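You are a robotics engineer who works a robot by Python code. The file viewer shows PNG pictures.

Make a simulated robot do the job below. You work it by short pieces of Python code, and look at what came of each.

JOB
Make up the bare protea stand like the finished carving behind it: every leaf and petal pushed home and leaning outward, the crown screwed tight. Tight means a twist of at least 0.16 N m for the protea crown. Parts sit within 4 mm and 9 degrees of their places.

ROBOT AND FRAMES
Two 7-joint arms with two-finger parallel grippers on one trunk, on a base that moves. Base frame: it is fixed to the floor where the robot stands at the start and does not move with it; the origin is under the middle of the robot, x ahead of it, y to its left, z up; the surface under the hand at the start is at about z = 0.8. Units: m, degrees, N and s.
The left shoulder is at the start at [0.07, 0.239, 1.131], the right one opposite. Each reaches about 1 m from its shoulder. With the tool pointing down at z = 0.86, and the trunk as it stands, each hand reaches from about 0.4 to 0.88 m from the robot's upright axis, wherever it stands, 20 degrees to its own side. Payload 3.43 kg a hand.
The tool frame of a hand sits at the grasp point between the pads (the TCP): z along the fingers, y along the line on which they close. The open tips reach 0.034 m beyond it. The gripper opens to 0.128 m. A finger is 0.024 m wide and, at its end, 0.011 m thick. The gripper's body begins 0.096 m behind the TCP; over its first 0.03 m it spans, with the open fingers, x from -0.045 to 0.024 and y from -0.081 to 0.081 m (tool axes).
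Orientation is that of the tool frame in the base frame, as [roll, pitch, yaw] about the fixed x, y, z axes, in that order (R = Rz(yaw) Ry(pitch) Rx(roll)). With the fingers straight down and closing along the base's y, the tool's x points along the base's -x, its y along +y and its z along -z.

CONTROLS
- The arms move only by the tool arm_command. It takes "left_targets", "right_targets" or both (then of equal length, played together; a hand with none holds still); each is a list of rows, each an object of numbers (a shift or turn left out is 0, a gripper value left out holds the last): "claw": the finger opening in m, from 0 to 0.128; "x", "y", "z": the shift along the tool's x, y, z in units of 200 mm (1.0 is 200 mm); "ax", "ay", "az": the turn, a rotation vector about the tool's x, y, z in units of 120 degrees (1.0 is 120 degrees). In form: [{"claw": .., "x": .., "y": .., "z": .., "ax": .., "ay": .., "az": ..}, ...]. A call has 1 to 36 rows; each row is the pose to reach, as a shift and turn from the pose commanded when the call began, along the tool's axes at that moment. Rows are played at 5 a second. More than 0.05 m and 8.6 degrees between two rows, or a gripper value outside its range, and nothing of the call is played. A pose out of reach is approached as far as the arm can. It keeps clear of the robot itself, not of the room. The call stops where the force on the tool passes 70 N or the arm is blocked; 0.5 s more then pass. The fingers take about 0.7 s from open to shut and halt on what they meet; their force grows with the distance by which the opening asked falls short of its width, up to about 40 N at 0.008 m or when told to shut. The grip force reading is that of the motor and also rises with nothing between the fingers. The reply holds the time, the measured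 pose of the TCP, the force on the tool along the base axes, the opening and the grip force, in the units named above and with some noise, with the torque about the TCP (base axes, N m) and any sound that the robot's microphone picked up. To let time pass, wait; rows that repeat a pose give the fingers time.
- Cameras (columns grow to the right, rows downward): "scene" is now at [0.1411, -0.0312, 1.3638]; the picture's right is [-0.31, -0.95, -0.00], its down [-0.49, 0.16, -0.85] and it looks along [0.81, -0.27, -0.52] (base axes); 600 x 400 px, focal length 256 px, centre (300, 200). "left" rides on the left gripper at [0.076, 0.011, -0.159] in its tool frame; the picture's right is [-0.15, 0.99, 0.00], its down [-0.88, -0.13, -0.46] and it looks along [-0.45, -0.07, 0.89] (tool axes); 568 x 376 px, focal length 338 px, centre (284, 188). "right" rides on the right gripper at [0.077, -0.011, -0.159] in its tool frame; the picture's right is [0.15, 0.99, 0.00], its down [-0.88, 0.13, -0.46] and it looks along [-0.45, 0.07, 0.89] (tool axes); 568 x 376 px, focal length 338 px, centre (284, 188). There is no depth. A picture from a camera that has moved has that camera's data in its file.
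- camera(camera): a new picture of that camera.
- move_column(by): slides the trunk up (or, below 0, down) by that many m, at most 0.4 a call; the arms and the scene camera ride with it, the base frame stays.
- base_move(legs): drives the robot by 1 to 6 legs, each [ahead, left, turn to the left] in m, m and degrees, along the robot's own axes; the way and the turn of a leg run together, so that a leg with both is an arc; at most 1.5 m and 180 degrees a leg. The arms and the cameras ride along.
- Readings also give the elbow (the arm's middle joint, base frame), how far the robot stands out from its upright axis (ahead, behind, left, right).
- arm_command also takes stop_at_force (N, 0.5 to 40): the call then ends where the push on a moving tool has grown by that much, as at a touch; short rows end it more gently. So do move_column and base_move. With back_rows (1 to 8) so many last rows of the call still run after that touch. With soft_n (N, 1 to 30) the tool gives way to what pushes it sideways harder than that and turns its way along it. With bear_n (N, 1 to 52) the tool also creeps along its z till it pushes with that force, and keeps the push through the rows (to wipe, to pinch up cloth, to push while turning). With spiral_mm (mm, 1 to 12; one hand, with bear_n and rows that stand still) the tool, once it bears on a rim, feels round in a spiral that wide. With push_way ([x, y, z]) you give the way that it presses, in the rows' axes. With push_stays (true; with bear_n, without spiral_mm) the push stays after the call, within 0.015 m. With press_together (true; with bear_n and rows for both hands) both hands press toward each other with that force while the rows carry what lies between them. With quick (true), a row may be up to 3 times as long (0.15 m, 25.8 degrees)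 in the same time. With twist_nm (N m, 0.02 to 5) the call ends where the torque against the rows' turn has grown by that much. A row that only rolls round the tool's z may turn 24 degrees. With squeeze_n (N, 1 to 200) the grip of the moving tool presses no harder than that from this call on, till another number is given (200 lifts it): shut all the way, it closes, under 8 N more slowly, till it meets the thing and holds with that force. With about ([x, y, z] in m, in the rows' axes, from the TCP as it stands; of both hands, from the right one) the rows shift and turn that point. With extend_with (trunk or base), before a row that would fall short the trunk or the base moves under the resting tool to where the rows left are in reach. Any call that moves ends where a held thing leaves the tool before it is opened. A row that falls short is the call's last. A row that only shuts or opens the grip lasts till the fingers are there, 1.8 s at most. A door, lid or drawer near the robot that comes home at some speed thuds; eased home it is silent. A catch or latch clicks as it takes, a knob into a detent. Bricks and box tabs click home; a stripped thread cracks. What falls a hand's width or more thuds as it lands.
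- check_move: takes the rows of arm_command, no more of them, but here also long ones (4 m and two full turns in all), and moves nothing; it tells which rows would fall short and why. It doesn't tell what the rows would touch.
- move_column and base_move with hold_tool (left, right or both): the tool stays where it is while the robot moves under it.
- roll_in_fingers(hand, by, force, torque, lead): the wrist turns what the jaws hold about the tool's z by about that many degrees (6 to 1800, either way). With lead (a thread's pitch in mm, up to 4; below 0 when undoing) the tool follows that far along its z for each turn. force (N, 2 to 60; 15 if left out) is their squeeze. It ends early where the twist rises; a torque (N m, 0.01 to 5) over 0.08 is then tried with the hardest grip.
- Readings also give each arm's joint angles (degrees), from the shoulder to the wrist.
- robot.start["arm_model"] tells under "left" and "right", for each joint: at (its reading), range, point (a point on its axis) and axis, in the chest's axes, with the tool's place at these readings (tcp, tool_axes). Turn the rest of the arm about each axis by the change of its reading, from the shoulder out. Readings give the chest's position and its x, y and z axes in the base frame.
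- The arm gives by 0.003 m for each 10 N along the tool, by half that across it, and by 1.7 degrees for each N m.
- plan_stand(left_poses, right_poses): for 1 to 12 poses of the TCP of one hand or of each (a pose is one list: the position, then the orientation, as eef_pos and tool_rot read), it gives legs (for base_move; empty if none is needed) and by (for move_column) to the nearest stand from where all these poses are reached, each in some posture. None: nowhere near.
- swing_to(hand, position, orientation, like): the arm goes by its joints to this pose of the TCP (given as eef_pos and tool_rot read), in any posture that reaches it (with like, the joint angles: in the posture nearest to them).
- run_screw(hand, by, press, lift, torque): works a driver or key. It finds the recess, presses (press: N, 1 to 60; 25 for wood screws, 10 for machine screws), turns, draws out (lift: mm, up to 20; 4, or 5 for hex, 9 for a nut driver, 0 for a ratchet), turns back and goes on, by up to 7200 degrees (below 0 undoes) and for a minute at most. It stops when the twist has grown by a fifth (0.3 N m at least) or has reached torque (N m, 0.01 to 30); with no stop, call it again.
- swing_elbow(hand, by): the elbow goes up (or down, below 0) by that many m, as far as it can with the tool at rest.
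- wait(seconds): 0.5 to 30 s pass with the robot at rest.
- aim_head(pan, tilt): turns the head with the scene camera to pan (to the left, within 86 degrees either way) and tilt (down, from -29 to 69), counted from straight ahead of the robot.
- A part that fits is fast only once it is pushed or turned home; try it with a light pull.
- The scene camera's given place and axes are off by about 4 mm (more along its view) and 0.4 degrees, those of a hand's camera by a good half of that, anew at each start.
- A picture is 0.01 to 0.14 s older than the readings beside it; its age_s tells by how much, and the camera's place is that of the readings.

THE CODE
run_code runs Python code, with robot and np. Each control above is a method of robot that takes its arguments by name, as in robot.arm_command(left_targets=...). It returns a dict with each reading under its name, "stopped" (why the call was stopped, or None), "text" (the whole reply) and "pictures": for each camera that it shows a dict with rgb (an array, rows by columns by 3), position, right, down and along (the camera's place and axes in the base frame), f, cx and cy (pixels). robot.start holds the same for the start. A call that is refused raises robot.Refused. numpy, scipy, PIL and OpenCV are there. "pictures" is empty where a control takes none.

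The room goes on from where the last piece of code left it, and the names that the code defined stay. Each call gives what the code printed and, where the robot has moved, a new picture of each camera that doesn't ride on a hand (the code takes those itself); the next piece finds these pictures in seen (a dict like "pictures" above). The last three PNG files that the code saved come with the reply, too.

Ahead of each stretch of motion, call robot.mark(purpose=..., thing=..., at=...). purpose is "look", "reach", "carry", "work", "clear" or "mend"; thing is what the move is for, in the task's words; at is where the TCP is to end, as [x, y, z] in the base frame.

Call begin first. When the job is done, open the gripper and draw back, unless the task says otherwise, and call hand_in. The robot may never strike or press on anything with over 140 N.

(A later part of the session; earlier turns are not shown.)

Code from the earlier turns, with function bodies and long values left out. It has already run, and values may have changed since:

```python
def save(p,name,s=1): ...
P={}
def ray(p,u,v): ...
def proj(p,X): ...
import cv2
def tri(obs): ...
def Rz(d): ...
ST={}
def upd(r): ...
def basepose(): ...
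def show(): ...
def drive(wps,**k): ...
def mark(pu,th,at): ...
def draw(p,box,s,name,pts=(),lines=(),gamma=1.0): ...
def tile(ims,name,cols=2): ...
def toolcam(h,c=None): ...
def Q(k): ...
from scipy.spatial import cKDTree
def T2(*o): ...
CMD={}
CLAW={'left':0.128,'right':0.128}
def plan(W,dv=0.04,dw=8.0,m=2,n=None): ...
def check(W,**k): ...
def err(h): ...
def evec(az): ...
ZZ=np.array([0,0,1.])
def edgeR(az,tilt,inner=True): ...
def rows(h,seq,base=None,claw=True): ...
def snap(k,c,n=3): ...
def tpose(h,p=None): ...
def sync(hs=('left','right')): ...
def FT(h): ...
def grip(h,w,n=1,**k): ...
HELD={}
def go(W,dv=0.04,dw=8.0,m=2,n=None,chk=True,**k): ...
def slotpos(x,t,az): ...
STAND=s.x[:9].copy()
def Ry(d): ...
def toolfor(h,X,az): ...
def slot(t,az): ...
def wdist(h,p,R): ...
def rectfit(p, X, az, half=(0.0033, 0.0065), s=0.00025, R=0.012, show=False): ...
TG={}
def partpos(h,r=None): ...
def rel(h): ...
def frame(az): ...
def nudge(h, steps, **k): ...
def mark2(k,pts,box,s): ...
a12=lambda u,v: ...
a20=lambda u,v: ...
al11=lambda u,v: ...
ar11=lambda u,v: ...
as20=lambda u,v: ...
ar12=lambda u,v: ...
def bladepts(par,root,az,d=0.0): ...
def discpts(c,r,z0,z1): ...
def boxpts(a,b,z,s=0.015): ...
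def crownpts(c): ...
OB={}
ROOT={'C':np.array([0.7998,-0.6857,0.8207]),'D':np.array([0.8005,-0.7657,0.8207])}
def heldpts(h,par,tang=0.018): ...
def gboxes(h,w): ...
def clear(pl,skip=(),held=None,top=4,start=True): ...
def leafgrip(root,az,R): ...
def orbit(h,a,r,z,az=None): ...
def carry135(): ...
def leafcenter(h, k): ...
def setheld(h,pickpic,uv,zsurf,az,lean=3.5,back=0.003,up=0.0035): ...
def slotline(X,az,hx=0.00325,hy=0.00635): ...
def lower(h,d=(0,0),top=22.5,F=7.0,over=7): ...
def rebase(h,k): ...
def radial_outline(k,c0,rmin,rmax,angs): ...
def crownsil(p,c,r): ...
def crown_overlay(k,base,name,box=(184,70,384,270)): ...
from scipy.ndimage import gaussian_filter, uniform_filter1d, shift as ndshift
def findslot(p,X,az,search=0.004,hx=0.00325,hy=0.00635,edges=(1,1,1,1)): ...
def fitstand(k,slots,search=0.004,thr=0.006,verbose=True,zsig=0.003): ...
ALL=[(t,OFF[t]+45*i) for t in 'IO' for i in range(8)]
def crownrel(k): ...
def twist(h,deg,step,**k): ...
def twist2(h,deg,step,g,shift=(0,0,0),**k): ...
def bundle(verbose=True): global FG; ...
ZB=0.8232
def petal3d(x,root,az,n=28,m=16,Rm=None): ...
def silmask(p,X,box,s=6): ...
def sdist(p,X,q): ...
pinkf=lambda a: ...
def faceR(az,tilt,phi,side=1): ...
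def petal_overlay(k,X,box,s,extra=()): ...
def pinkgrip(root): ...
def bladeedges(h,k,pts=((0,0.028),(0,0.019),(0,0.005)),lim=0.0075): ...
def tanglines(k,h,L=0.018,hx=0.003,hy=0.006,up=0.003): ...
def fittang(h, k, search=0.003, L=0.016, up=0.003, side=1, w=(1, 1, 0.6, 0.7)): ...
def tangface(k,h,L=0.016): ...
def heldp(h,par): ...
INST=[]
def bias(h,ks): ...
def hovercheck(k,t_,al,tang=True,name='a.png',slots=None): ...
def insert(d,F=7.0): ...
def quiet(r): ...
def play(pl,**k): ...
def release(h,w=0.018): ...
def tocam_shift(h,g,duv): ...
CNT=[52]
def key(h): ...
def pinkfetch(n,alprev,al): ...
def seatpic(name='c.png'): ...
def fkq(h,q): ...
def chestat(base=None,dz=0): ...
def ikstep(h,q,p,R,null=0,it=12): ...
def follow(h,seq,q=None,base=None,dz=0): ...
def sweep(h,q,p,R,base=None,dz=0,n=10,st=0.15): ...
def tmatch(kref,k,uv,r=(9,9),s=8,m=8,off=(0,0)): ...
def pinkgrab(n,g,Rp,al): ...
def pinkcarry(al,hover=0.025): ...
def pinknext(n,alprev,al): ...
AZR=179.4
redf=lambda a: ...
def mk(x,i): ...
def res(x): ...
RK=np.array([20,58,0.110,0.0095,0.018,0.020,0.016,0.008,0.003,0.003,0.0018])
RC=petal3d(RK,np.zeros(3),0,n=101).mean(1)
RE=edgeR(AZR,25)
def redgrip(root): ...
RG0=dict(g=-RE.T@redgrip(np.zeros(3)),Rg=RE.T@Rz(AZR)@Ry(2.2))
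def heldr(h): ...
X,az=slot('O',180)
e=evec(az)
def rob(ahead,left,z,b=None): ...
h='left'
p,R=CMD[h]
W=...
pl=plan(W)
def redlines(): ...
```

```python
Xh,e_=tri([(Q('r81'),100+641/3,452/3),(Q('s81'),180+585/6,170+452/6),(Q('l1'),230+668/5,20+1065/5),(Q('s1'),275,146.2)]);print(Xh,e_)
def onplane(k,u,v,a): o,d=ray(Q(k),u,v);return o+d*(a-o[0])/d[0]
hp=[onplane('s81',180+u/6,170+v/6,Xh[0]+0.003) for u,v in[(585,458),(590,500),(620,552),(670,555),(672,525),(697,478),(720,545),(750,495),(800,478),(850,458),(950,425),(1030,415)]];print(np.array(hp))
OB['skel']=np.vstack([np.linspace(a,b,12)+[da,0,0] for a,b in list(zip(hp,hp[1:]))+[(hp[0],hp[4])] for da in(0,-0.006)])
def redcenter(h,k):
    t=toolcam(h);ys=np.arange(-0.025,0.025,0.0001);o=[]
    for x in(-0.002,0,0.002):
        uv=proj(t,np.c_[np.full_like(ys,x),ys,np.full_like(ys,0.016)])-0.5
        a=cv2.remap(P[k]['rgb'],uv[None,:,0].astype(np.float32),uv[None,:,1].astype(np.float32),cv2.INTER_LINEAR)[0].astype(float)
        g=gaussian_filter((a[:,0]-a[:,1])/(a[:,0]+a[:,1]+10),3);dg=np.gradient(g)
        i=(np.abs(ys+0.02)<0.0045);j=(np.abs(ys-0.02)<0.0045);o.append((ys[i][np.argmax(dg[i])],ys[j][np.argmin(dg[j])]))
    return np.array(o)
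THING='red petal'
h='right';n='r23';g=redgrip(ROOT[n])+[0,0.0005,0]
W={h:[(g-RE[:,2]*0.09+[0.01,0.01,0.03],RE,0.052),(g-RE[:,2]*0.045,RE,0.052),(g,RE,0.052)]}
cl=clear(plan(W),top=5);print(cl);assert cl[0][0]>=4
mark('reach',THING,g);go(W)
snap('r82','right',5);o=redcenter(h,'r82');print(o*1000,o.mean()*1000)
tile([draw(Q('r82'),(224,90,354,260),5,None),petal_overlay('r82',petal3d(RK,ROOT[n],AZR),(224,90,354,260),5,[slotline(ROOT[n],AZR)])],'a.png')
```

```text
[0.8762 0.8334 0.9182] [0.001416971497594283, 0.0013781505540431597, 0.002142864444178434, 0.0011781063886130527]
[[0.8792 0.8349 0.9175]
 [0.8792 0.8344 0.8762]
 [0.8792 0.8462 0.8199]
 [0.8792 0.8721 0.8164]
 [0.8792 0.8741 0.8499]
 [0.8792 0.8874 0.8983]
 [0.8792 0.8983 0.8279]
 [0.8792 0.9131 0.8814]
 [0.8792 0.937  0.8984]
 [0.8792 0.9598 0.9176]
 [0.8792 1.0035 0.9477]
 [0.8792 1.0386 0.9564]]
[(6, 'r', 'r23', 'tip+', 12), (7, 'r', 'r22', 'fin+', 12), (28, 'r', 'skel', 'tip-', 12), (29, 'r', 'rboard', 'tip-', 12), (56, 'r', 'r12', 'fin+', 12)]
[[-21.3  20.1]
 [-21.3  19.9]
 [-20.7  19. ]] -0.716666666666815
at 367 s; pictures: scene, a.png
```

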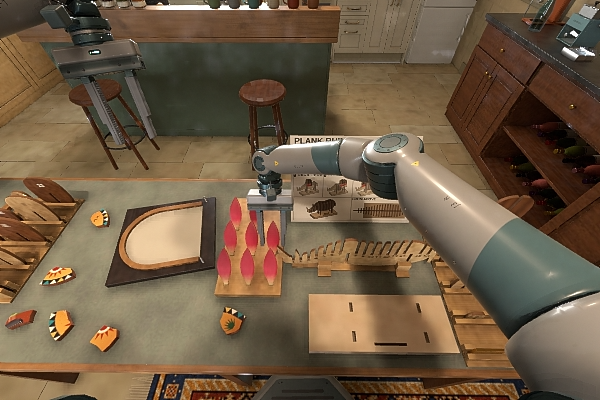

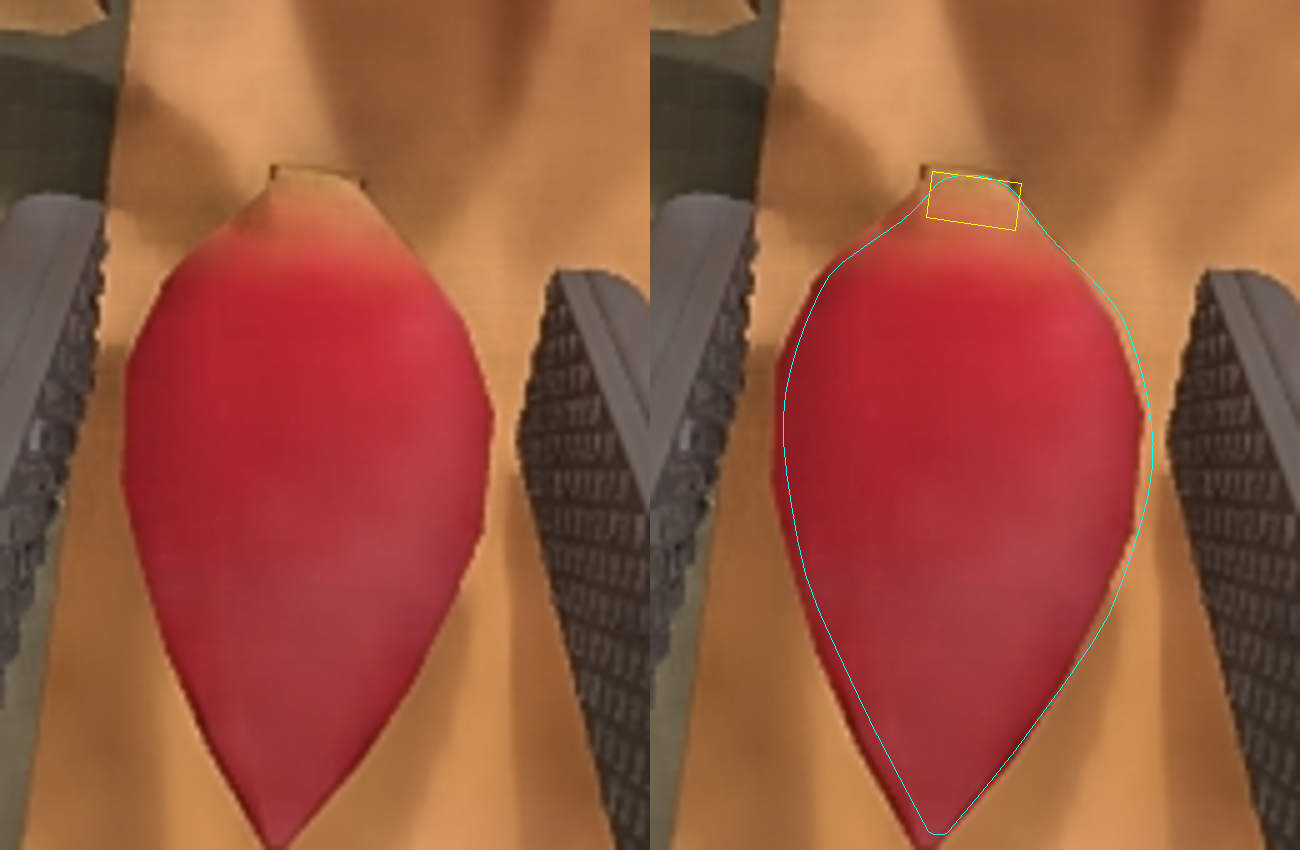

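```python
RB={'left':np.array([0,0.0005,0]),'right':np.array([0,0.0005,0])}
PICK={}
def redclose(h,n,k1):
    o=redcenter(h,k1);dy=o.mean();print(h,n,'dy',round(dy*1000,1),'width',round(np.diff(o,axis=1).mean()*1000,1));assert abs(dy)<0.004
    p,R=CMD[h];p=p+R[:,1]*dy*0.9;RB[h]=RB[h]+R[:,1]*dy*0.4
    play({h:[(p,R,0.048)]});grip(h,0.0,squeeze_n=40);print('w',ST[h+'_grip_width'],FT(h)[0].round(1));assert ST[h+'_grip_width']>0.034
    k2=key(h);snap(k2,h,5);b=bias(h,[k1,k2]);HELD[h]=dict(g=R.T@(ROOT[n]-(p+b)),Rg=R.T@Rz(AZR)@Ry(2.2));PICK[h]=dict(k=k2,g=HELD[h]['g'].copy(),n=n);del OB[n];return k2
def lift(h,al,left,ahead=0.56):
    p,R=CMD[h];Rf=Rz(al)@HELD[h]['Rg'].T;Rm=Rz(AZR+0.45*(al-AZR))@HELD[h]['Rg'].T;e=rob(ahead,left,1.25)
    return [(p+ZZ*0.025,R),(p+ZZ*0.075,R),(np.r_[0.6*p[:2]+0.4*e[:2],1.11],Rm),(e,Rf)]
def descend(h,n,R=None):
    R=RE if R is None else R;g=ROOT[n]+Rz(AZR)@RC[48]-R[:,2]*0.016+RB[h];p=CMD[h][0]
    return [(np.r_[0.65*p[:2]+0.35*g[:2],1.15],R,0.052),(g-R[:,2]*0.09+[0.012,0,0.02],R,0.052),(g-R[:,2]*0.045,R,0.052),(g,R,0.052)]
def handgap(pl):
    o=[]
    for (p,R,w),(p2,R2,w2) in zip(pl['left'],pl['right']):
        def cloud(h,p,R,w): 
            c=np.vstack([np.array(np.meshgrid(*[np.linspace(a,b,3) for a,b in bx])).reshape(3,-1).T for bx in gboxes(h,max(w,0.04)).values()]+[[[0,0,0.09]]]);return p+c@R.T
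        o.append(cKDTree(cloud('left',p,R,w)).query(cloud('right',p2,R2,w2))[0].min())
    return round(min(o),3)
CNT[0]=82
kR=redclose('right','r23','r82')
W={'right':lift('right',180,-0.15),'left':descend('left','r31')};pl=plan(W,m=3)
cl=clear(pl,held={'right':heldr('right')},skip=['rboard'],top=5);print(cl,handgap(pl));assert cl[0][0]>=4 and handgap(pl)>0.03
mark('carry',THING,W['right'][-1][0]);go(W,m=3)
k1=key('left');snap(k1,'left',5);k3=key('right');snap(k3,'right',5);print(ST['left_joint angles'])
tile([draw(Q(k),(254,105,324,165),7,None,gamma=.8) for k in[kR,k3]]+[draw(Q(k1),(224,90,354,200),3.8,None)],'a.png',3)
```

```text
right r23 dy -0.7 width 40.8
w 0.0393 [-0.2 -0.4  0.1]
[(6, 'l', 'r31', 'tip+', 15), (6, 'l', 'r32', 'fin-', 15), (13, 'r', 'r22', 'fin+', 0), (20, 'r', 'skel', 'part', 4), (22, 'r', 'r13', 'part', 4)] 0.11
[76.8, 19.8, -107.5, 50.9, -73.5, 86.8, -151.9]
at 373 s; pictures: scene, a.png
```

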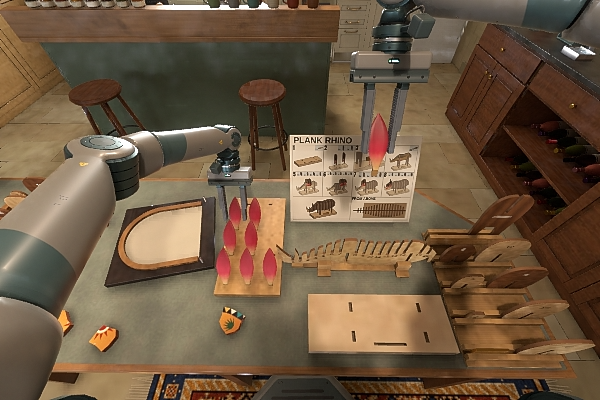

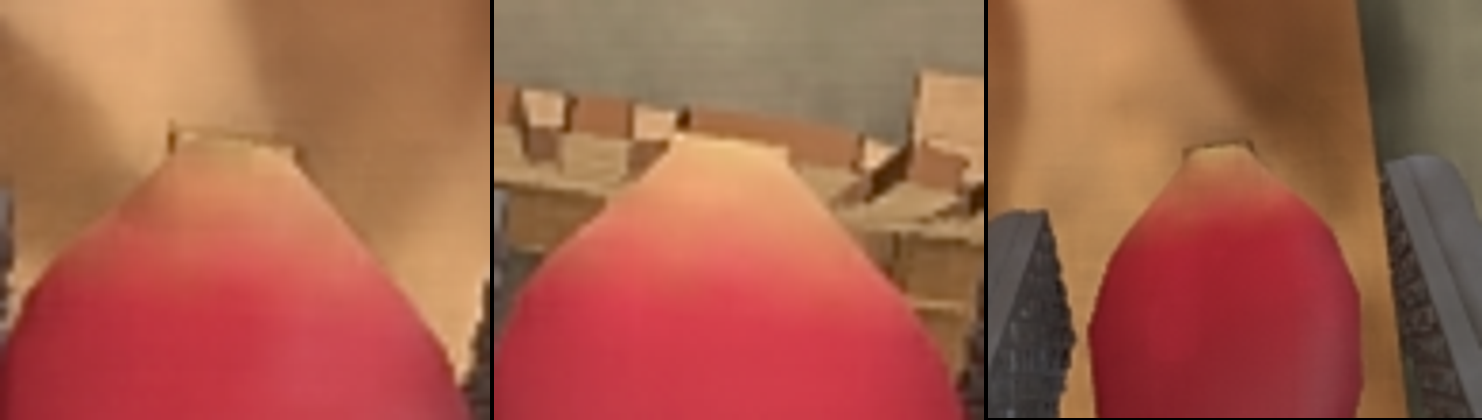

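```python
kL=redclose('left','r31',k1)
W={'left':lift('left',225,0.11,0.58)};pl=plan(W,m=3);cl=clear(pl,held={'left':heldr('left')},skip=['rboard'],top=3);print(cl);assert cl[0][0]>=4
mark('carry',THING,toolfor('left',*slot('O',225))[0]);go(W,m=3)
drive([(1.55,0.70,180),(1.54,-0.42,180)]);sync();show()
kl=key('left');snap(kl,'left',5);kr=key('right');snap(kr,'right',5)
Ls=[slotline(*slot('O',45*i)) for i in range(8)]
tile([draw(Q(kl),(0,0,568,270),2,None,lines=Ls),draw(Q(kr),(0,0,568,270),2,None,lines=Ls)],'a.png',1)
tile([draw(Q(k),(264,110,308,140),14,None,gamma=.8) for k in[kL,kl,kR,kr]],'b.png')
```

```text
left r31 dy -0.1 width 39.3
w 0.0394 [-1.1  0.2  0.7]
[(11, 'l', 'r32', 'fin-', 0), (22, 'l', 'r21', 'part', 4), (49, 'l', 'r22', 'tip-', 3)]
t 386.3 stopped None base [  1.53    -0.4413 179.1   ] chestz 1.3387
left [ 0.9528 -0.5385  1.2456] F [-0.2229  0.0178 -0.4   ] w 0.0394 39.8 q [108.8, 32.0, -99.3, 91.5, -52.2, 85.7, -78.3]
right [ 0.9745 -0.2793  1.2467] F [-0.148  -0.1676 -0.1   ] w 0.0393 40.0 q [110.4, 29.3, -102.6, 89.2, -52.9, 99.8, -120.7]
at 386 s; pictures: scene, a.png, b.png
```

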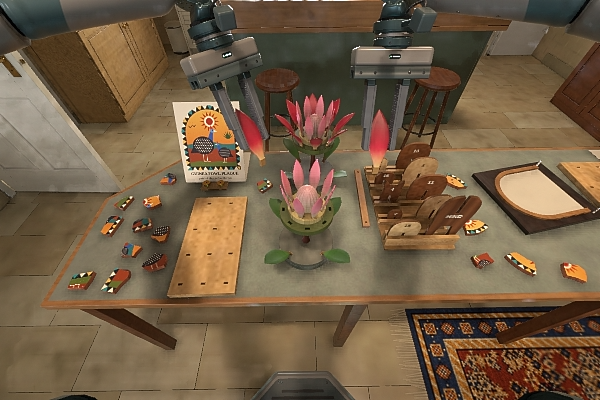

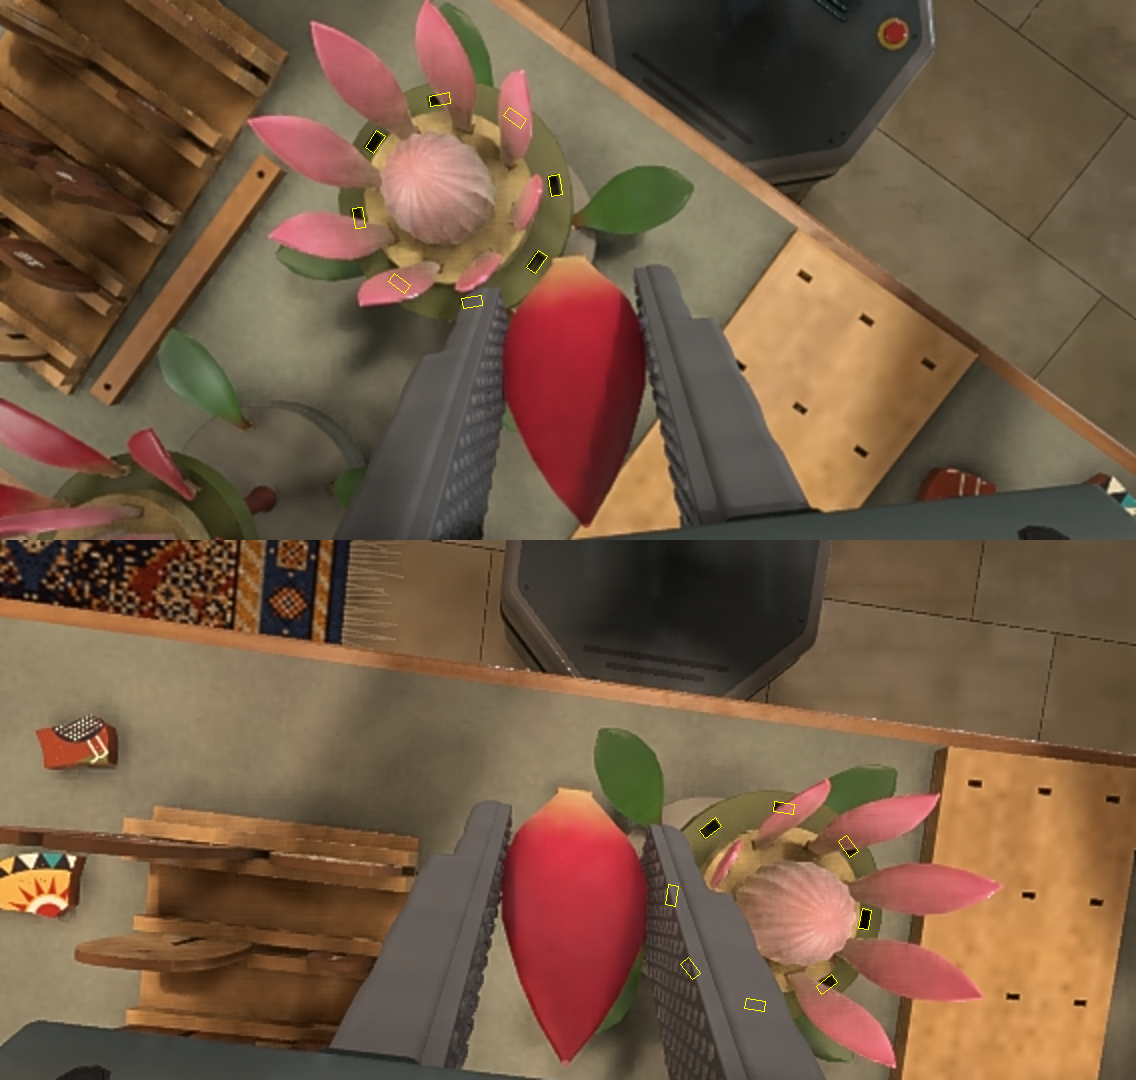

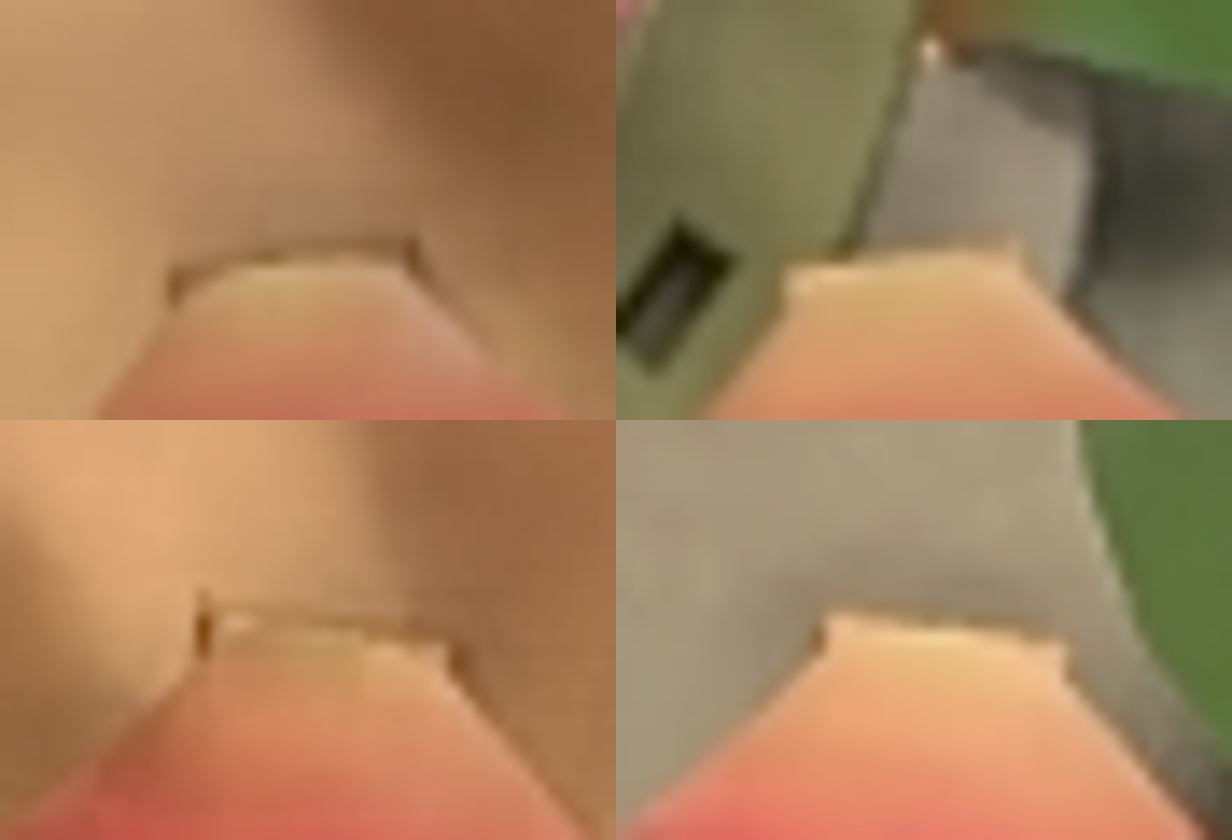

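```python
for h,uv in (('left',(284.5,128.3)),('right',(287.6,124.7))):
    g0=HELD[h]['g'].copy();setheld(h,PICK[h]['k'],uv,ZB,AZR,lean=2.2);print(h,(g0*1000).round(1),(HELD[h]['g']*1000).round(1))
ims=[]
for h,k in (('left',kl),('right',kr)):
    u,v=proj(Q(k),partpos(h,tpose(h,P[k]))).astype(int)
    ims.append(draw(Q(k),(u-22,v-24,u+22,v+20),12,None,gamma=.8,lines=tangface(k,h)))
tile(ims,'a.png')
tile([draw(Q(kl),(0,0,568,376),1.3,None),draw(Q(kr),(0,0,568,376),1.3,None)],'b.png')
for h,al in(('left',225),('right',180)):
    X,az=slot('O',al);p,R=toolfor(h,X+ZZ*0.03+evec(az)*0.012,az);print(h,p.round(3),wdist(h,p,R).round(3),wdist(h,*toolfor(h,X,az)).round(3))
print(CMD)
```

```text
left [ 2.3  0.4 71.1] [ 3.2 -0.1 71.2]
right [ 4.4  0.7 71.5] [ 4.6 -1.2 71.3]
left [ 0.895 -0.492  1.094] 0.637 0.633
right [ 0.864 -0.419  1.094] 0.724 0.715
{'left': (array([ 0.9522, -0.5381,  1.2465]), array([[ 0.6723,  0.6836,  0.2841],
       [ 0.6324, -0.7299,  0.2596],
       [ 0.3849,  0.0051, -0.923 ]])), 'right': (array([ 0.9746, -0.2799,  1.2457]), array([[ 0.9213, -0.025 ,  0.3881],
       [-0.0219, -0.9997, -0.0124],
       [ 0.3883,  0.0029, -0.9215]]))}
at 386 s; pictures: a.png, b.png
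```

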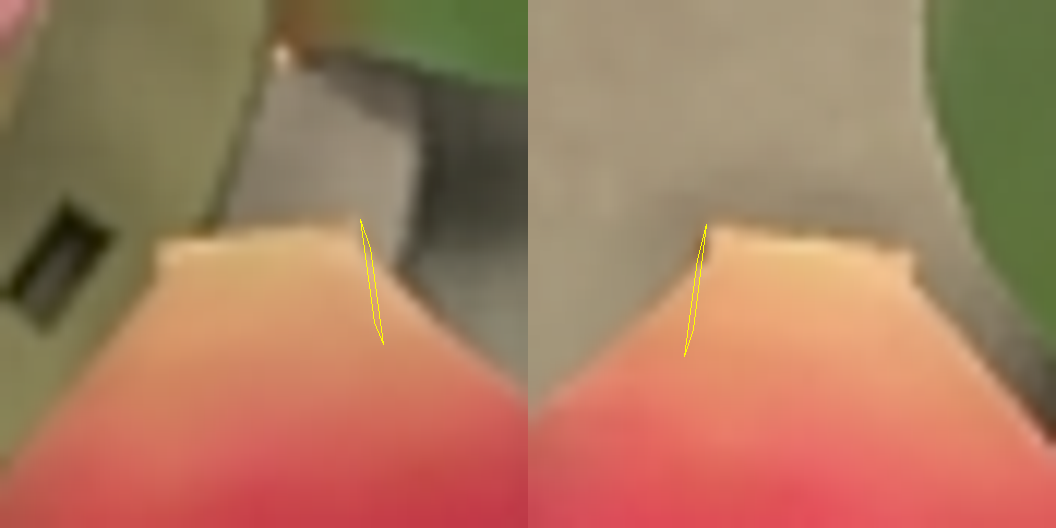

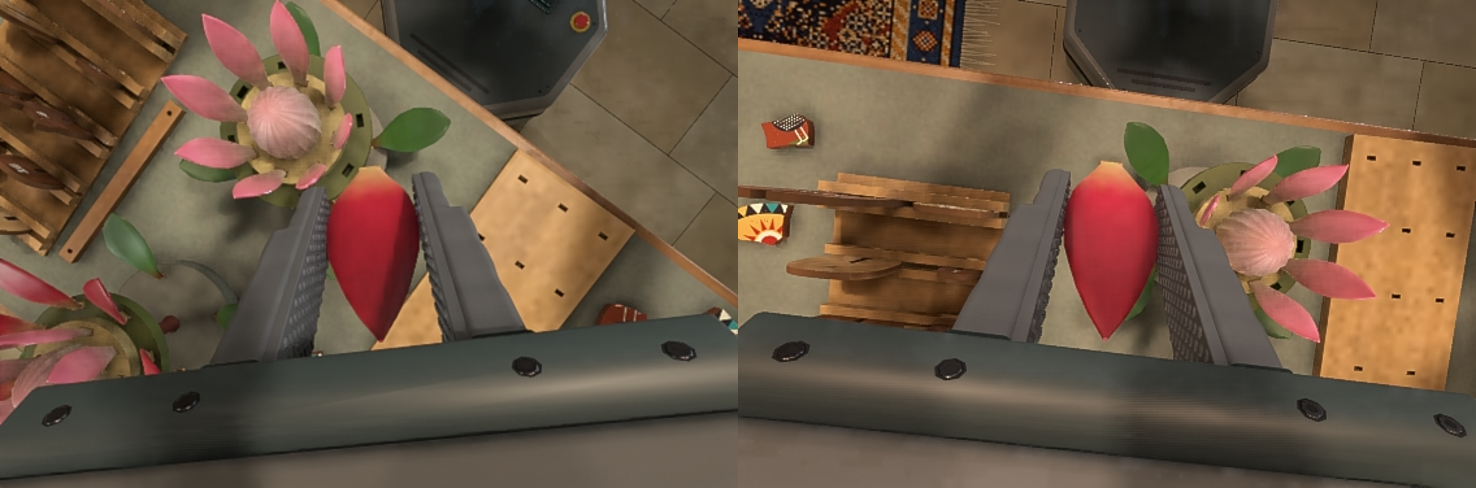

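```python
h='left';al=225
X,az=slot('O',al);TG[h]=(X,az);e=evec(az)
def way(h,al,out=0.012,up=0.03):
    X,az=slot('O',al);e=evec(az)
    return [toolfor(h,X+e*(out+0.045)+ZZ*0.125,az),toolfor(h,X+e*(out+0.018)+ZZ*0.07,az),toolfor(h,X+e*out+ZZ*up,az)]
for out,up in((0.012,0.03),(0.008,0.026),(0,0.022),(0,0.0)):
    pl={h:[(*toolfor(h,X+e*out+ZZ*up,az),0.04)]}
    print(out,up,clear(pl,skip=('stand',),held={h:heldr(h)},start=False))
W={h:way(h,al)};pl=plan(W);print(len(pl[h]),clear(pl,skip=('stand',),held={h:heldr(h)}))
print([partpos(h,w).round(3) for w in W[h]],partpos(h).round(3))
print(OB['I202'].max(0),np.linalg.norm(OB['I202'][:,:2]-STAND[:2],axis=1).max())
pl['right']=[(CMD['right'][0],CMD['right'][1],0.04)]*len(pl[h]);print(handgap(pl))
```

```text
0.012 0.03 [(24, 'l', 'I202', 'tip-', 0), (24, 'l', 'I247', 'tip+', 0), (41, 'l', 'crownS', 'part', 0), (47, 'l', 'I157', 'tip-', 0)]
0.008 0.026 [(21, 'l', 'I202', 'tip-', 0), (22, 'l', 'I247', 'tip+', 0), (37, 'l', 'crownS', 'part', 0), (44, 'l', 'I157', 'tip-', 0)]
0 0.022 [(15, 'l', 'I202', 'tip-', 0), (16, 'l', 'I247', 'tip+', 0), (29, 'l', 'crownS', 'part', 0), (37, 'l', 'I157', 'tip-', 0)]
0 0.0 [(21, 'l', 'I202', 'tip-', 0), (21, 'l', 'I247', 'tip+', 0), (34, 'l', 'crownS', 'part', 0), (40, 'l', 'I157', 'tip-', 0)]
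8 [(24, 'l', 'I202', 'tip-', 8), (24, 'l', 'I247', 'tip+', 8), (41, 'l', 'crownS', 'part', 8), (47, 'l', 'I157', 'tip-', 8)]
[array([ 0.885, -0.503,  1.125]), array([ 0.904, -0.484,  1.07 ]), array([ 0.917, -0.471,  1.03 ])] [ 0.974 -0.517  1.183]
[ 0.9343 -0.4255  1.1201] 0.06917743221097204
0.117
at 386 s; pictures: none, as the robot has not moved
```

```python
def way(h,al,out=0.009,up=0.028):
    X,az=slot('O',al);e=evec(az)
    return [toolfor(h,X+e*(out+0.016)+ZZ*0.105,az),toolfor(h,X+e*out+ZZ*up,az)]
W={h:way(h,al)};pl=plan(W);c=clear(pl,skip=('stand',),held={h:heldr(h)});print(len(pl[h]),c);assert c[0][0]>12
mark('carry',THING,W[h][-1][0]);go(W);print(err(h),FT(h)[0].round(1))
k=key(h);d=hovercheck(k,'O',al,tang=False)
draw(Q(k),(0,0,568,376),2,'b.png')
```

```text
7 [(21, 'l', 'I202', 'part', 5), (22, 'l', 'I247', 'part', 3), (38, 'l', 'crownS', 'part', 7), (45, 'l', 'I157', 'tip-', 7)]
err mm [-0.7 -2.6 -1.5] deg [ 0.18  0.11 -0.05] [0.2 0.5 0. ]
l89 dxyz mm [-0.69 -0.22 -0.12] dyaw -0.2 n 2 / 2 rms 0.02
slot - tang foot (rad,tan,up) [-10.45  -0.89 -10.52] part rot [-0.1 -0.1  0.2]
at 389 s; pictures: scene, a.png, b.png
```

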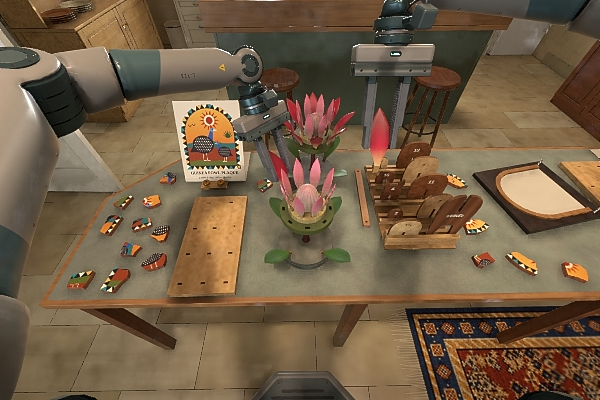

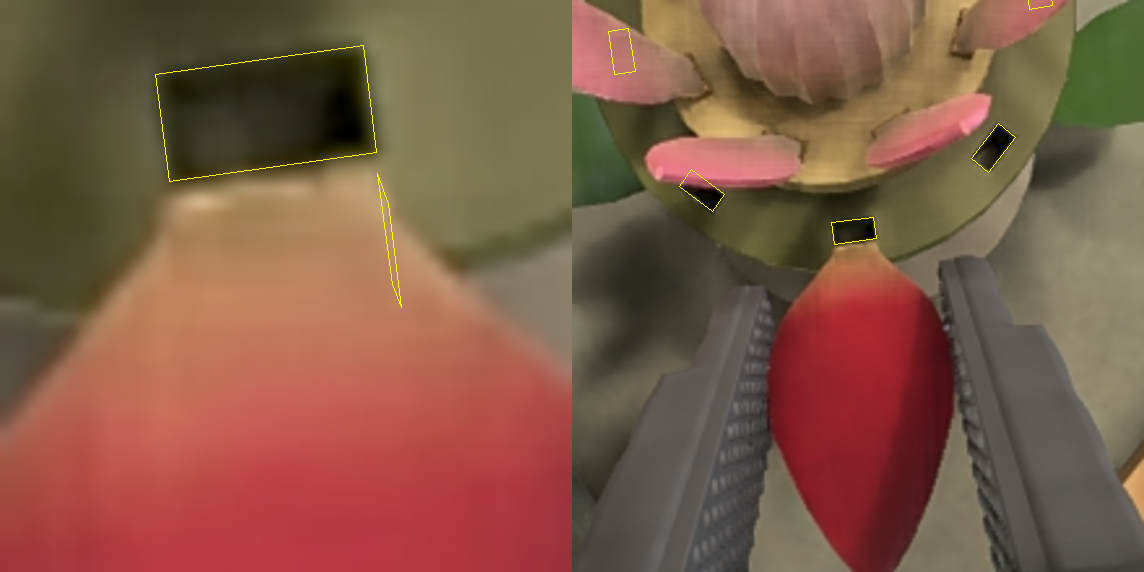

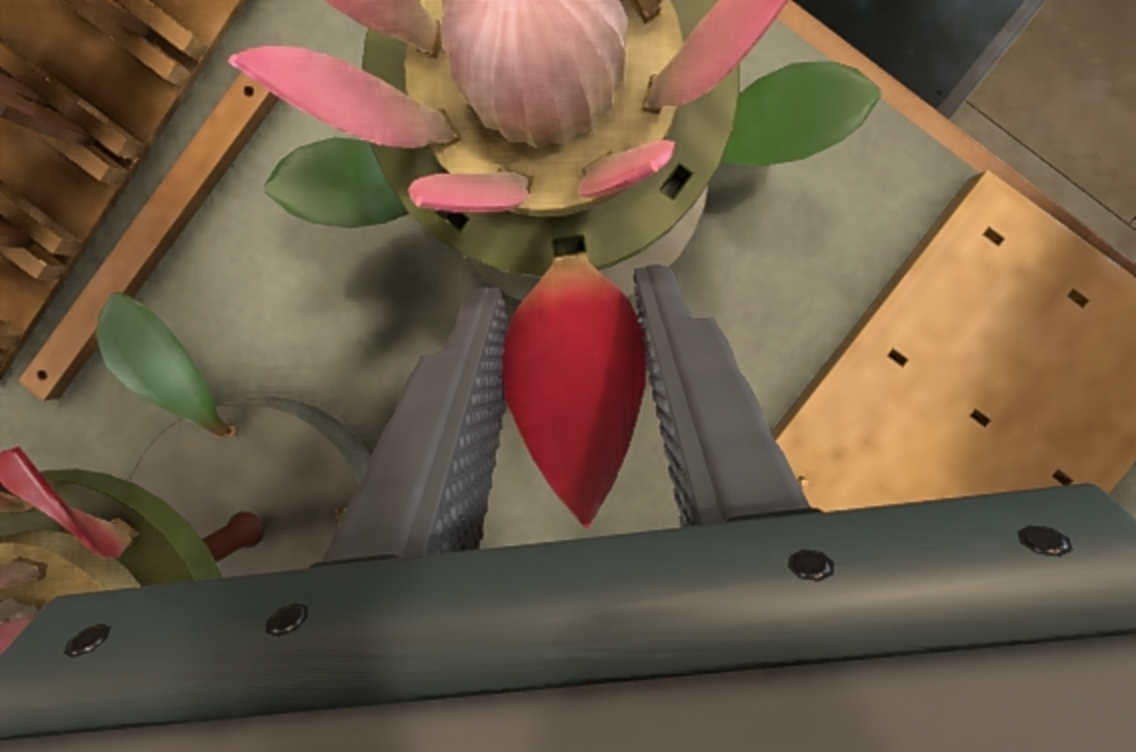

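```python
rebase(h,k);X,az=TG[h]
p,R=toolfor(h,X+ZZ*0.022,az);go({h:[(p,R)]},dv=0.008);print(err(h),rel(h))
k=key(h);d=hovercheck(k,'O',al,tang=False,slots=[('O',180),('O',270)])
```

```text
err mm [-0.5  0.8  2.2] deg [0.04 0.25 0.16] part(cam) [ 0.2 -1.3 24. ] part(eef) [-0.  -1.2 24.1] cmd [ 0.  0. 22.] F [-0.4 -0.7 -0.6] T [ 0.02 -0.03  0.  ] w 0.0394
l90 dxyz mm [-1.8  -0.52 -0.11] dyaw -0.03 n 1 / 1 rms 0.0
slot - tang foot (rad,tan,up) [ 0.78  0.99 -6.96] part rot [-0.3 -0.1 -0.1]
at 390 s; pictures: scene, a.png
```

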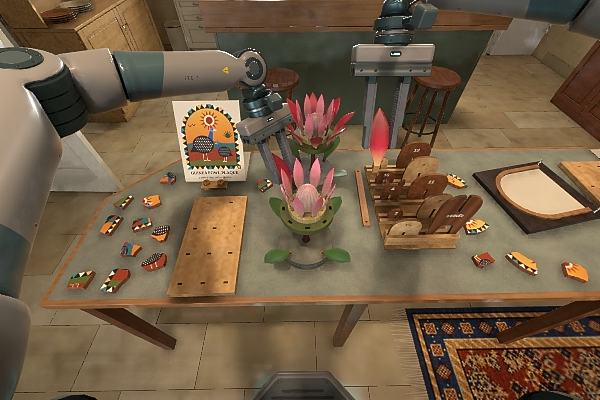

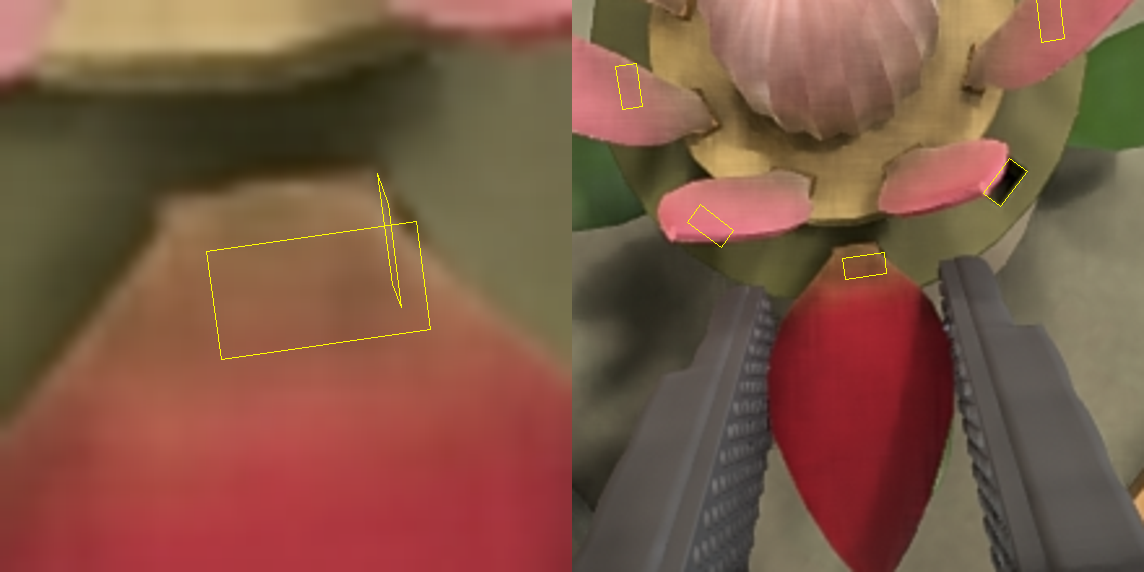

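```python
def reloc(k0,k1,al,R=0.007,S=0.004,verbose=True):
    o=[];s=0.0002
    for a in (al-67.5,al-22.5,al+22.5,al+67.5):
        X,az=slot('I',a%360);X=X+ZZ*0.002-evec(az)*0.002
        uv=[proj(Q(k),X) for k in(k0,k1)]
        if not all(15<u<553 and 14<v<300 for u,v in uv): continue
        A=rectfit(Q(k0),X,az,s=s,R=R)[0].astype(np.float32);B=rectfit(Q(k1),X,az,s=s,R=R+S)[0].astype(np.float32)
        f=lambda I:(lambda L:np.ascontiguousarray(gaussian_filter(L,(1,1,0))-gaussian_filter(L,(8,8,0))).astype(np.float32))(np.log(I+12))
        r=cv2.matchTemplate(f(B),f(A),cv2.TM_CCOEFF_NORMED);i,j=np.unravel_index(r.argmax(),r.shape);c=(r.shape[0]-1)/2
        M=frame(az);dd=M[0]*(i-c)*s+M[1]*(j-c)*s;o.append((dd,r.max()))
        if verbose: print(a,(frame(al)@dd*1000).round(1)[:2],round(float(r.max()),2))
    return np.median([x for x,sc in o if sc>0.6],0)
dd=reloc('l89','l90',al)
S0,_=fitstand('l89',[('O',225),('O',270)],thr=0.015);X0=slotpos(S0,'O',al)
t,R=tpose(h,P['l90']);Rp=R@HELD[h]['Rg'];bot=partpos(h,(t,R))-Rp[:,2]*0.017
print(frame(az)@(X0+dd-bot)*1000)
```

```text
157.5 [ 0.4 -0.5] 0.86
202.5 [ 0.5 -0.4] 0.82
247.5 [ 0.4 -0.5] 0.7
292.5 [ 0.6 -0.7] 0.78
l89 dxyz mm [-0.69 -0.22 -0.12] dyaw -0.2 n 2 / 2 rms 0.02
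[ 0.1962  0.8775 -6.9719]
at 390 s; pictures: none, as the robot has not moved
```

```python
rest=insert(np.array([0.3,0.9,-7.0]));print(rel(h));seatpic('c.png')
```

```text
['stopped in row 16 (left hand): the force on the tool changed by as much as was asked; the commanded pose now l']
stop at commanded foot depth 21.6 root above surface 0.9 F [ 0.1 -0.9  0.9]
part(cam) [-0.8 -0.6  1.2] part(eef) [-0.6  0.6  0.4] cmd [-0.7 -0.1  0.9] F [ 0.1 -0.9  0.9] T [ 0.01 -0.02 -0.01] w 0.0394
at 394 s; pictures: scene, c.png
```

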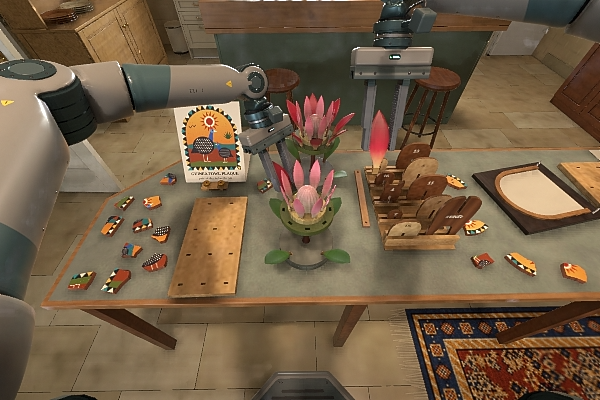

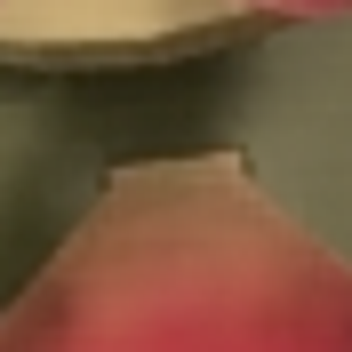

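```python
def seated(al):
    X,az=TG[h];OB['O%d'%al]=petal3d(RK,X,az,n=20,m=8).reshape(-1,3);INST.append(('O',al))
def backoff(h,d=0.075):
    p,R=CMD[h];return [(p-R[:,2]*d*0.5,R,0.052),(p-R[:,2]*d+ZZ*0.01,R,0.052)]
seated(al)
CL0=CLAW['left'];CLAW['left']=0.052
WL=backoff('left')+[(rob(0.60,0.36,1.25),edgeR(200,25),0.052)]
pr,Rr=CMD['right'];wr=way('right',180)
WR=[(np.r_[0.5*pr[:2]+0.5*wr[0][0][:2]+[-0.02,0.02],1.24],wr[0][1])]+wr
def both(WL,WR,lag=3,**k):
    a=plan({'left':WL},**k)['left'];b=plan({'right':WR},**k)['right']
    hold=lambda h:(CMD[h][0],CMD[h][1],CLAW[h])
    if lag>=0: b=[hold('right')]*lag+b
    else: a=[hold('left')]*(-lag)+a
    n=max(len(a),len(b));return {'left':a+[a[-1]]*(n-len(a)),'right':b+[b[-1]]*(n-len(b))}
for lag in(0,2,3,4):
    pl=both(WL,WR,lag);print(lag,len(pl['left']),handgap(pl),clear(pl,skip=('stand',),held={'right':heldr('right')}))
CLAW['left']=CL0
```

```text
0 13 0.059 [(6, 'l', 'O225', 'tip+', 1), (16, 'r', 'I157', 'part', 6), (22, 'r', 'I202', 'part', 10), (22, 'r', 'O225', 'tip+', 10)]
2 13 0.113 [(6, 'l', 'O225', 'tip+', 1), (16, 'r', 'I157', 'part', 8), (22, 'r', 'I202', 'part', 12), (22, 'r', 'O225', 'tip+', 12)]
3 13 0.117 [(6, 'l', 'O225', 'tip+', 1), (16, 'r', 'I157', 'part', 9), (22, 'r', 'I202', 'part', 13), (22, 'r', 'O225', 'tip+', 13)]
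4 14 0.117 [(6, 'l', 'O225', 'tip+', 1), (16, 'r', 'I157', 'part', 10), (22, 'r', 'I202', 'part', 14), (22, 'r', 'O225', 'tip+', 14)]
at 394 s; pictures: none, as the robot has not moved
```

```python
def run(pl,**k):
    N=len(list(pl.values())[0]);idx=np.unique(np.linspace(0,N-1,min(N,36)).round().astype(int))
    t=robot.check_move(**{h_+'_targets':rows(h_,[s[i] for i in idx]) for h_,s in pl.items()})['text']
    if 'every row is in reach' not in t: raise RuntimeError(t)
    r=play(pl,**k)
    if 'out of reach' in r['text']: sync(pl.keys());raise RuntimeError('fell short')
    return r
release('left',0.052);pl=both(WL,WR,2)
h='right';al=180;TG[h]=slot('O',al);mark('carry',THING,WR[-1][0]);run(pl);print(err(h),FT(h)[0].round(1))
k=key(h);d=hovercheck(k,'O',al,tang=False);print(k)
draw(Q(k),(0,0,568,376),2,'b.png')
```

```text
err mm [-0.6 -0.7  1.5] deg [ 0.14 -0.22 -0.08] [-0.8 -0.1 -0.8]
r92 dxyz mm [ 0.41 -0.99  1.69] dyaw 0.16 n 2 / 2 rms 0.03
slot - tang foot (rad,tan,up) [ -9.97   0.22 -11.44] part rot [-0.2  0.1 -0.3]
r92
at 398 s; pictures: scene, a.png, b.png
```

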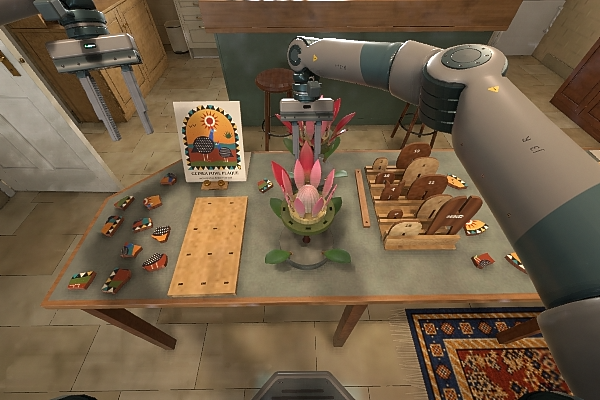

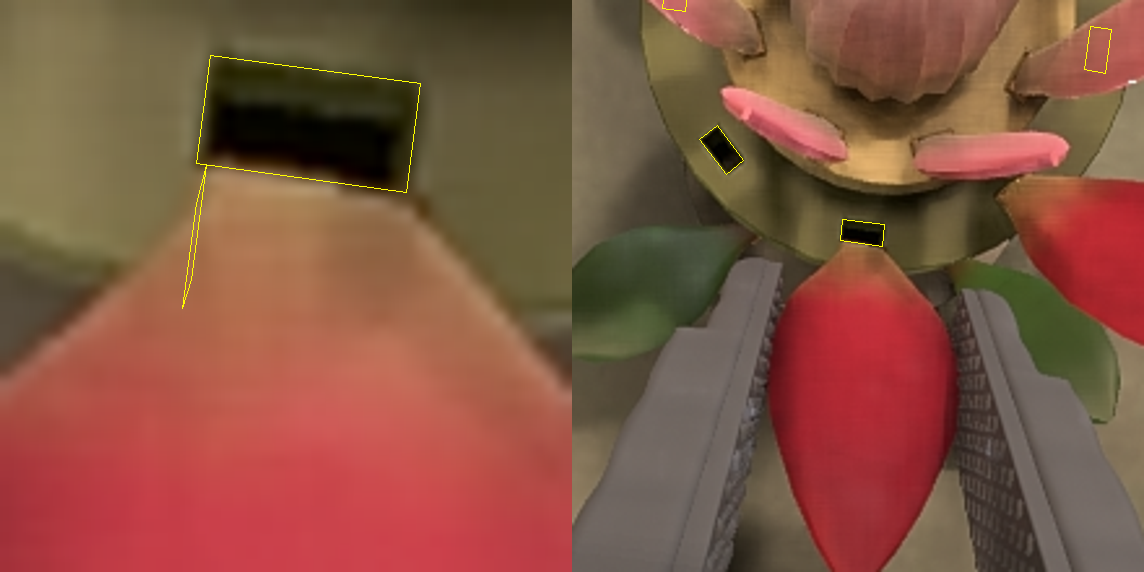

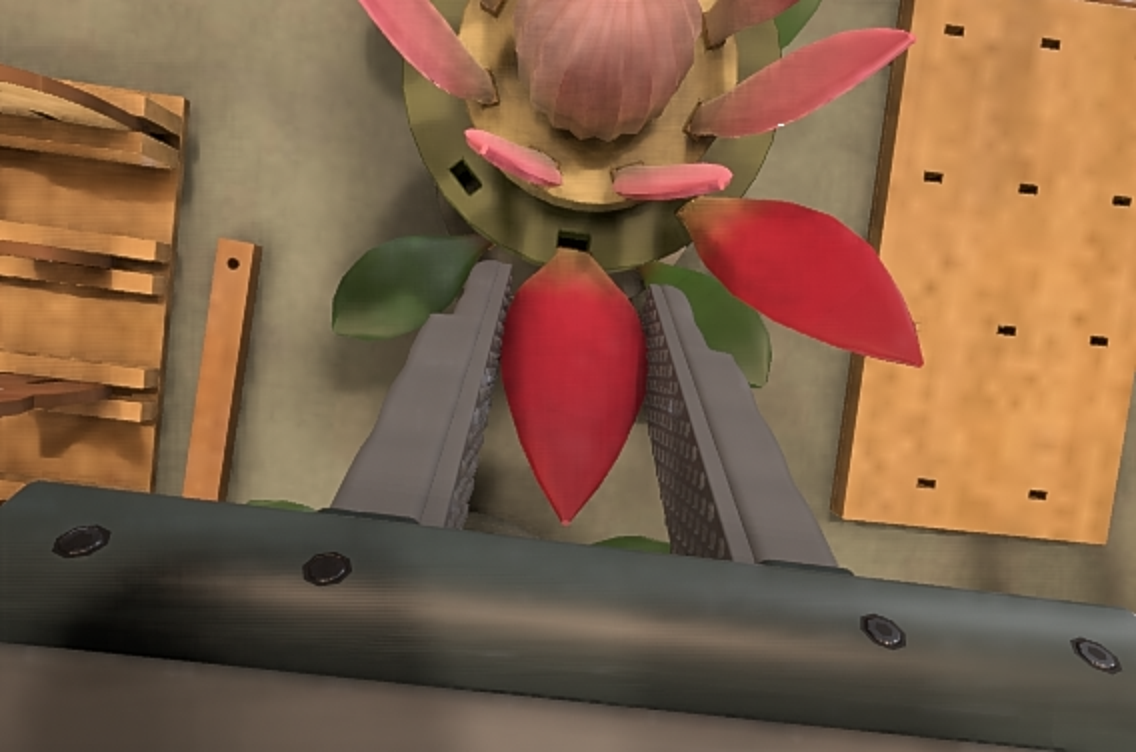

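```python
def over(k0,al):
    rebase(h,k0);X0,az=TG[h]
    go({h:[toolfor(h,X0+ZZ*0.022,az)]},dv=0.008);print(err(h))
    k1=key(h);snap(k1,h,6);dd=reloc(k0,k1,al);t,R=tpose(h,P[k1]);Rp=R@HELD[h]['Rg'];bot=partpos(h,(t,R))-Rp[:,2]*0.017
    TG[h]=(X0+dd,az);d=frame(az)@(X0+dd-bot)*1000;print(k1,'d',d.round(2))
    u,v=proj(Q(k1),bot).astype(int)
    tile([draw(Q(k1),(u-22,v-20,u+22,v+24),13,None,gamma=.8,lines=tangface(k1,h)+[slotline(X0+dd,az)]),draw(Q(k1),(u-110,max(0,v-100),u+110,max(0,v-100)+220),2.6,None,lines=[slotline(slot(a,b)[0]+X0+dd-slot('O',al)[0],b+STAND[2]) for a,b in ALL if (a,b) not in INST])],'a.png')
    return d
d=over(k,al)
```

```text
err mm [ 0.1  0.8 -0.4] deg [-0.14 -0.12  0.24]
112.5 [-1.  -0.8] 0.78
157.5 [-0.8 -0.9] 0.61
202.5 [-1.  -0.8] 0.68
247.5 [-0.8 -0.8] 0.89
r93 d [ 0.95 -0.36 -4.9 ]
at 399 s; pictures: scene, a.png
```

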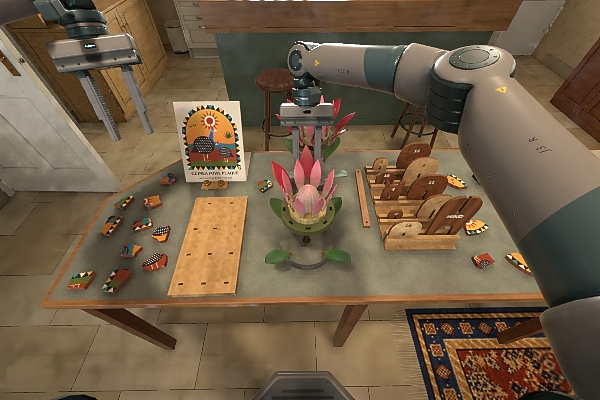

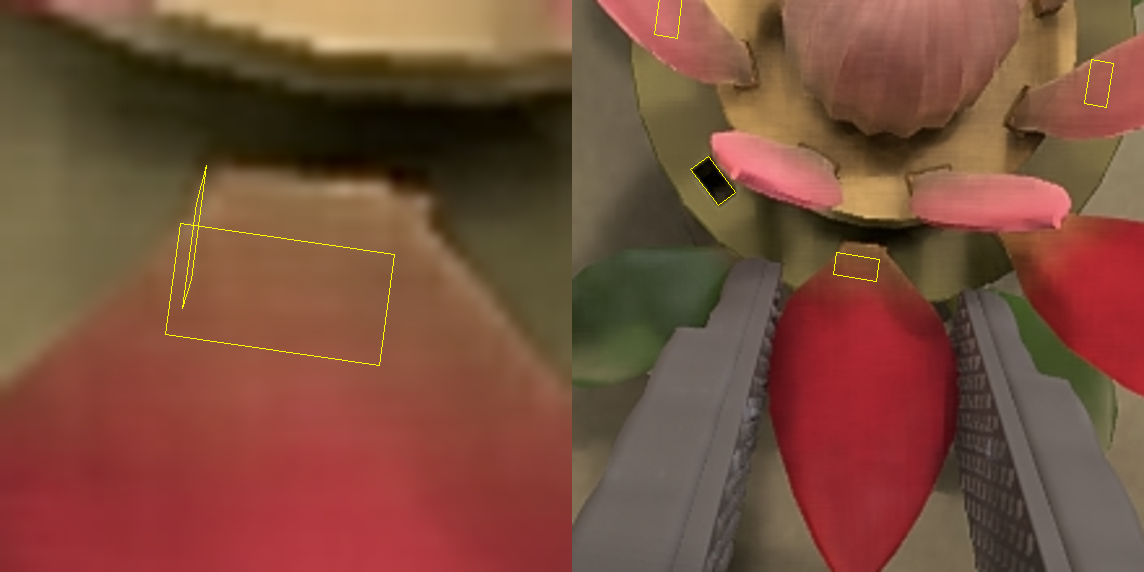

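```python
rest=insert(np.array([0.9,-0.35,-5.5]));print(rel(h));seatpic('c.png')
```

```text
['stopped in row 17 (right hand): the force on the tool changed by as much as was asked; the commanded pose now ']
stop at commanded foot depth 22.8 root above surface -2.0 F [ 0.5 -0.3  0.9]
part(cam) [ 1.6  0.6 -1.8] part(eef) [ 2.1  1.6 -2.3] cmd [ 1.8  1.  -2. ] F [ 0.5 -0.3  0.9] T [-0.03 -0.02  0.06] w 0.0393
at 403 s; pictures: scene, c.png
```

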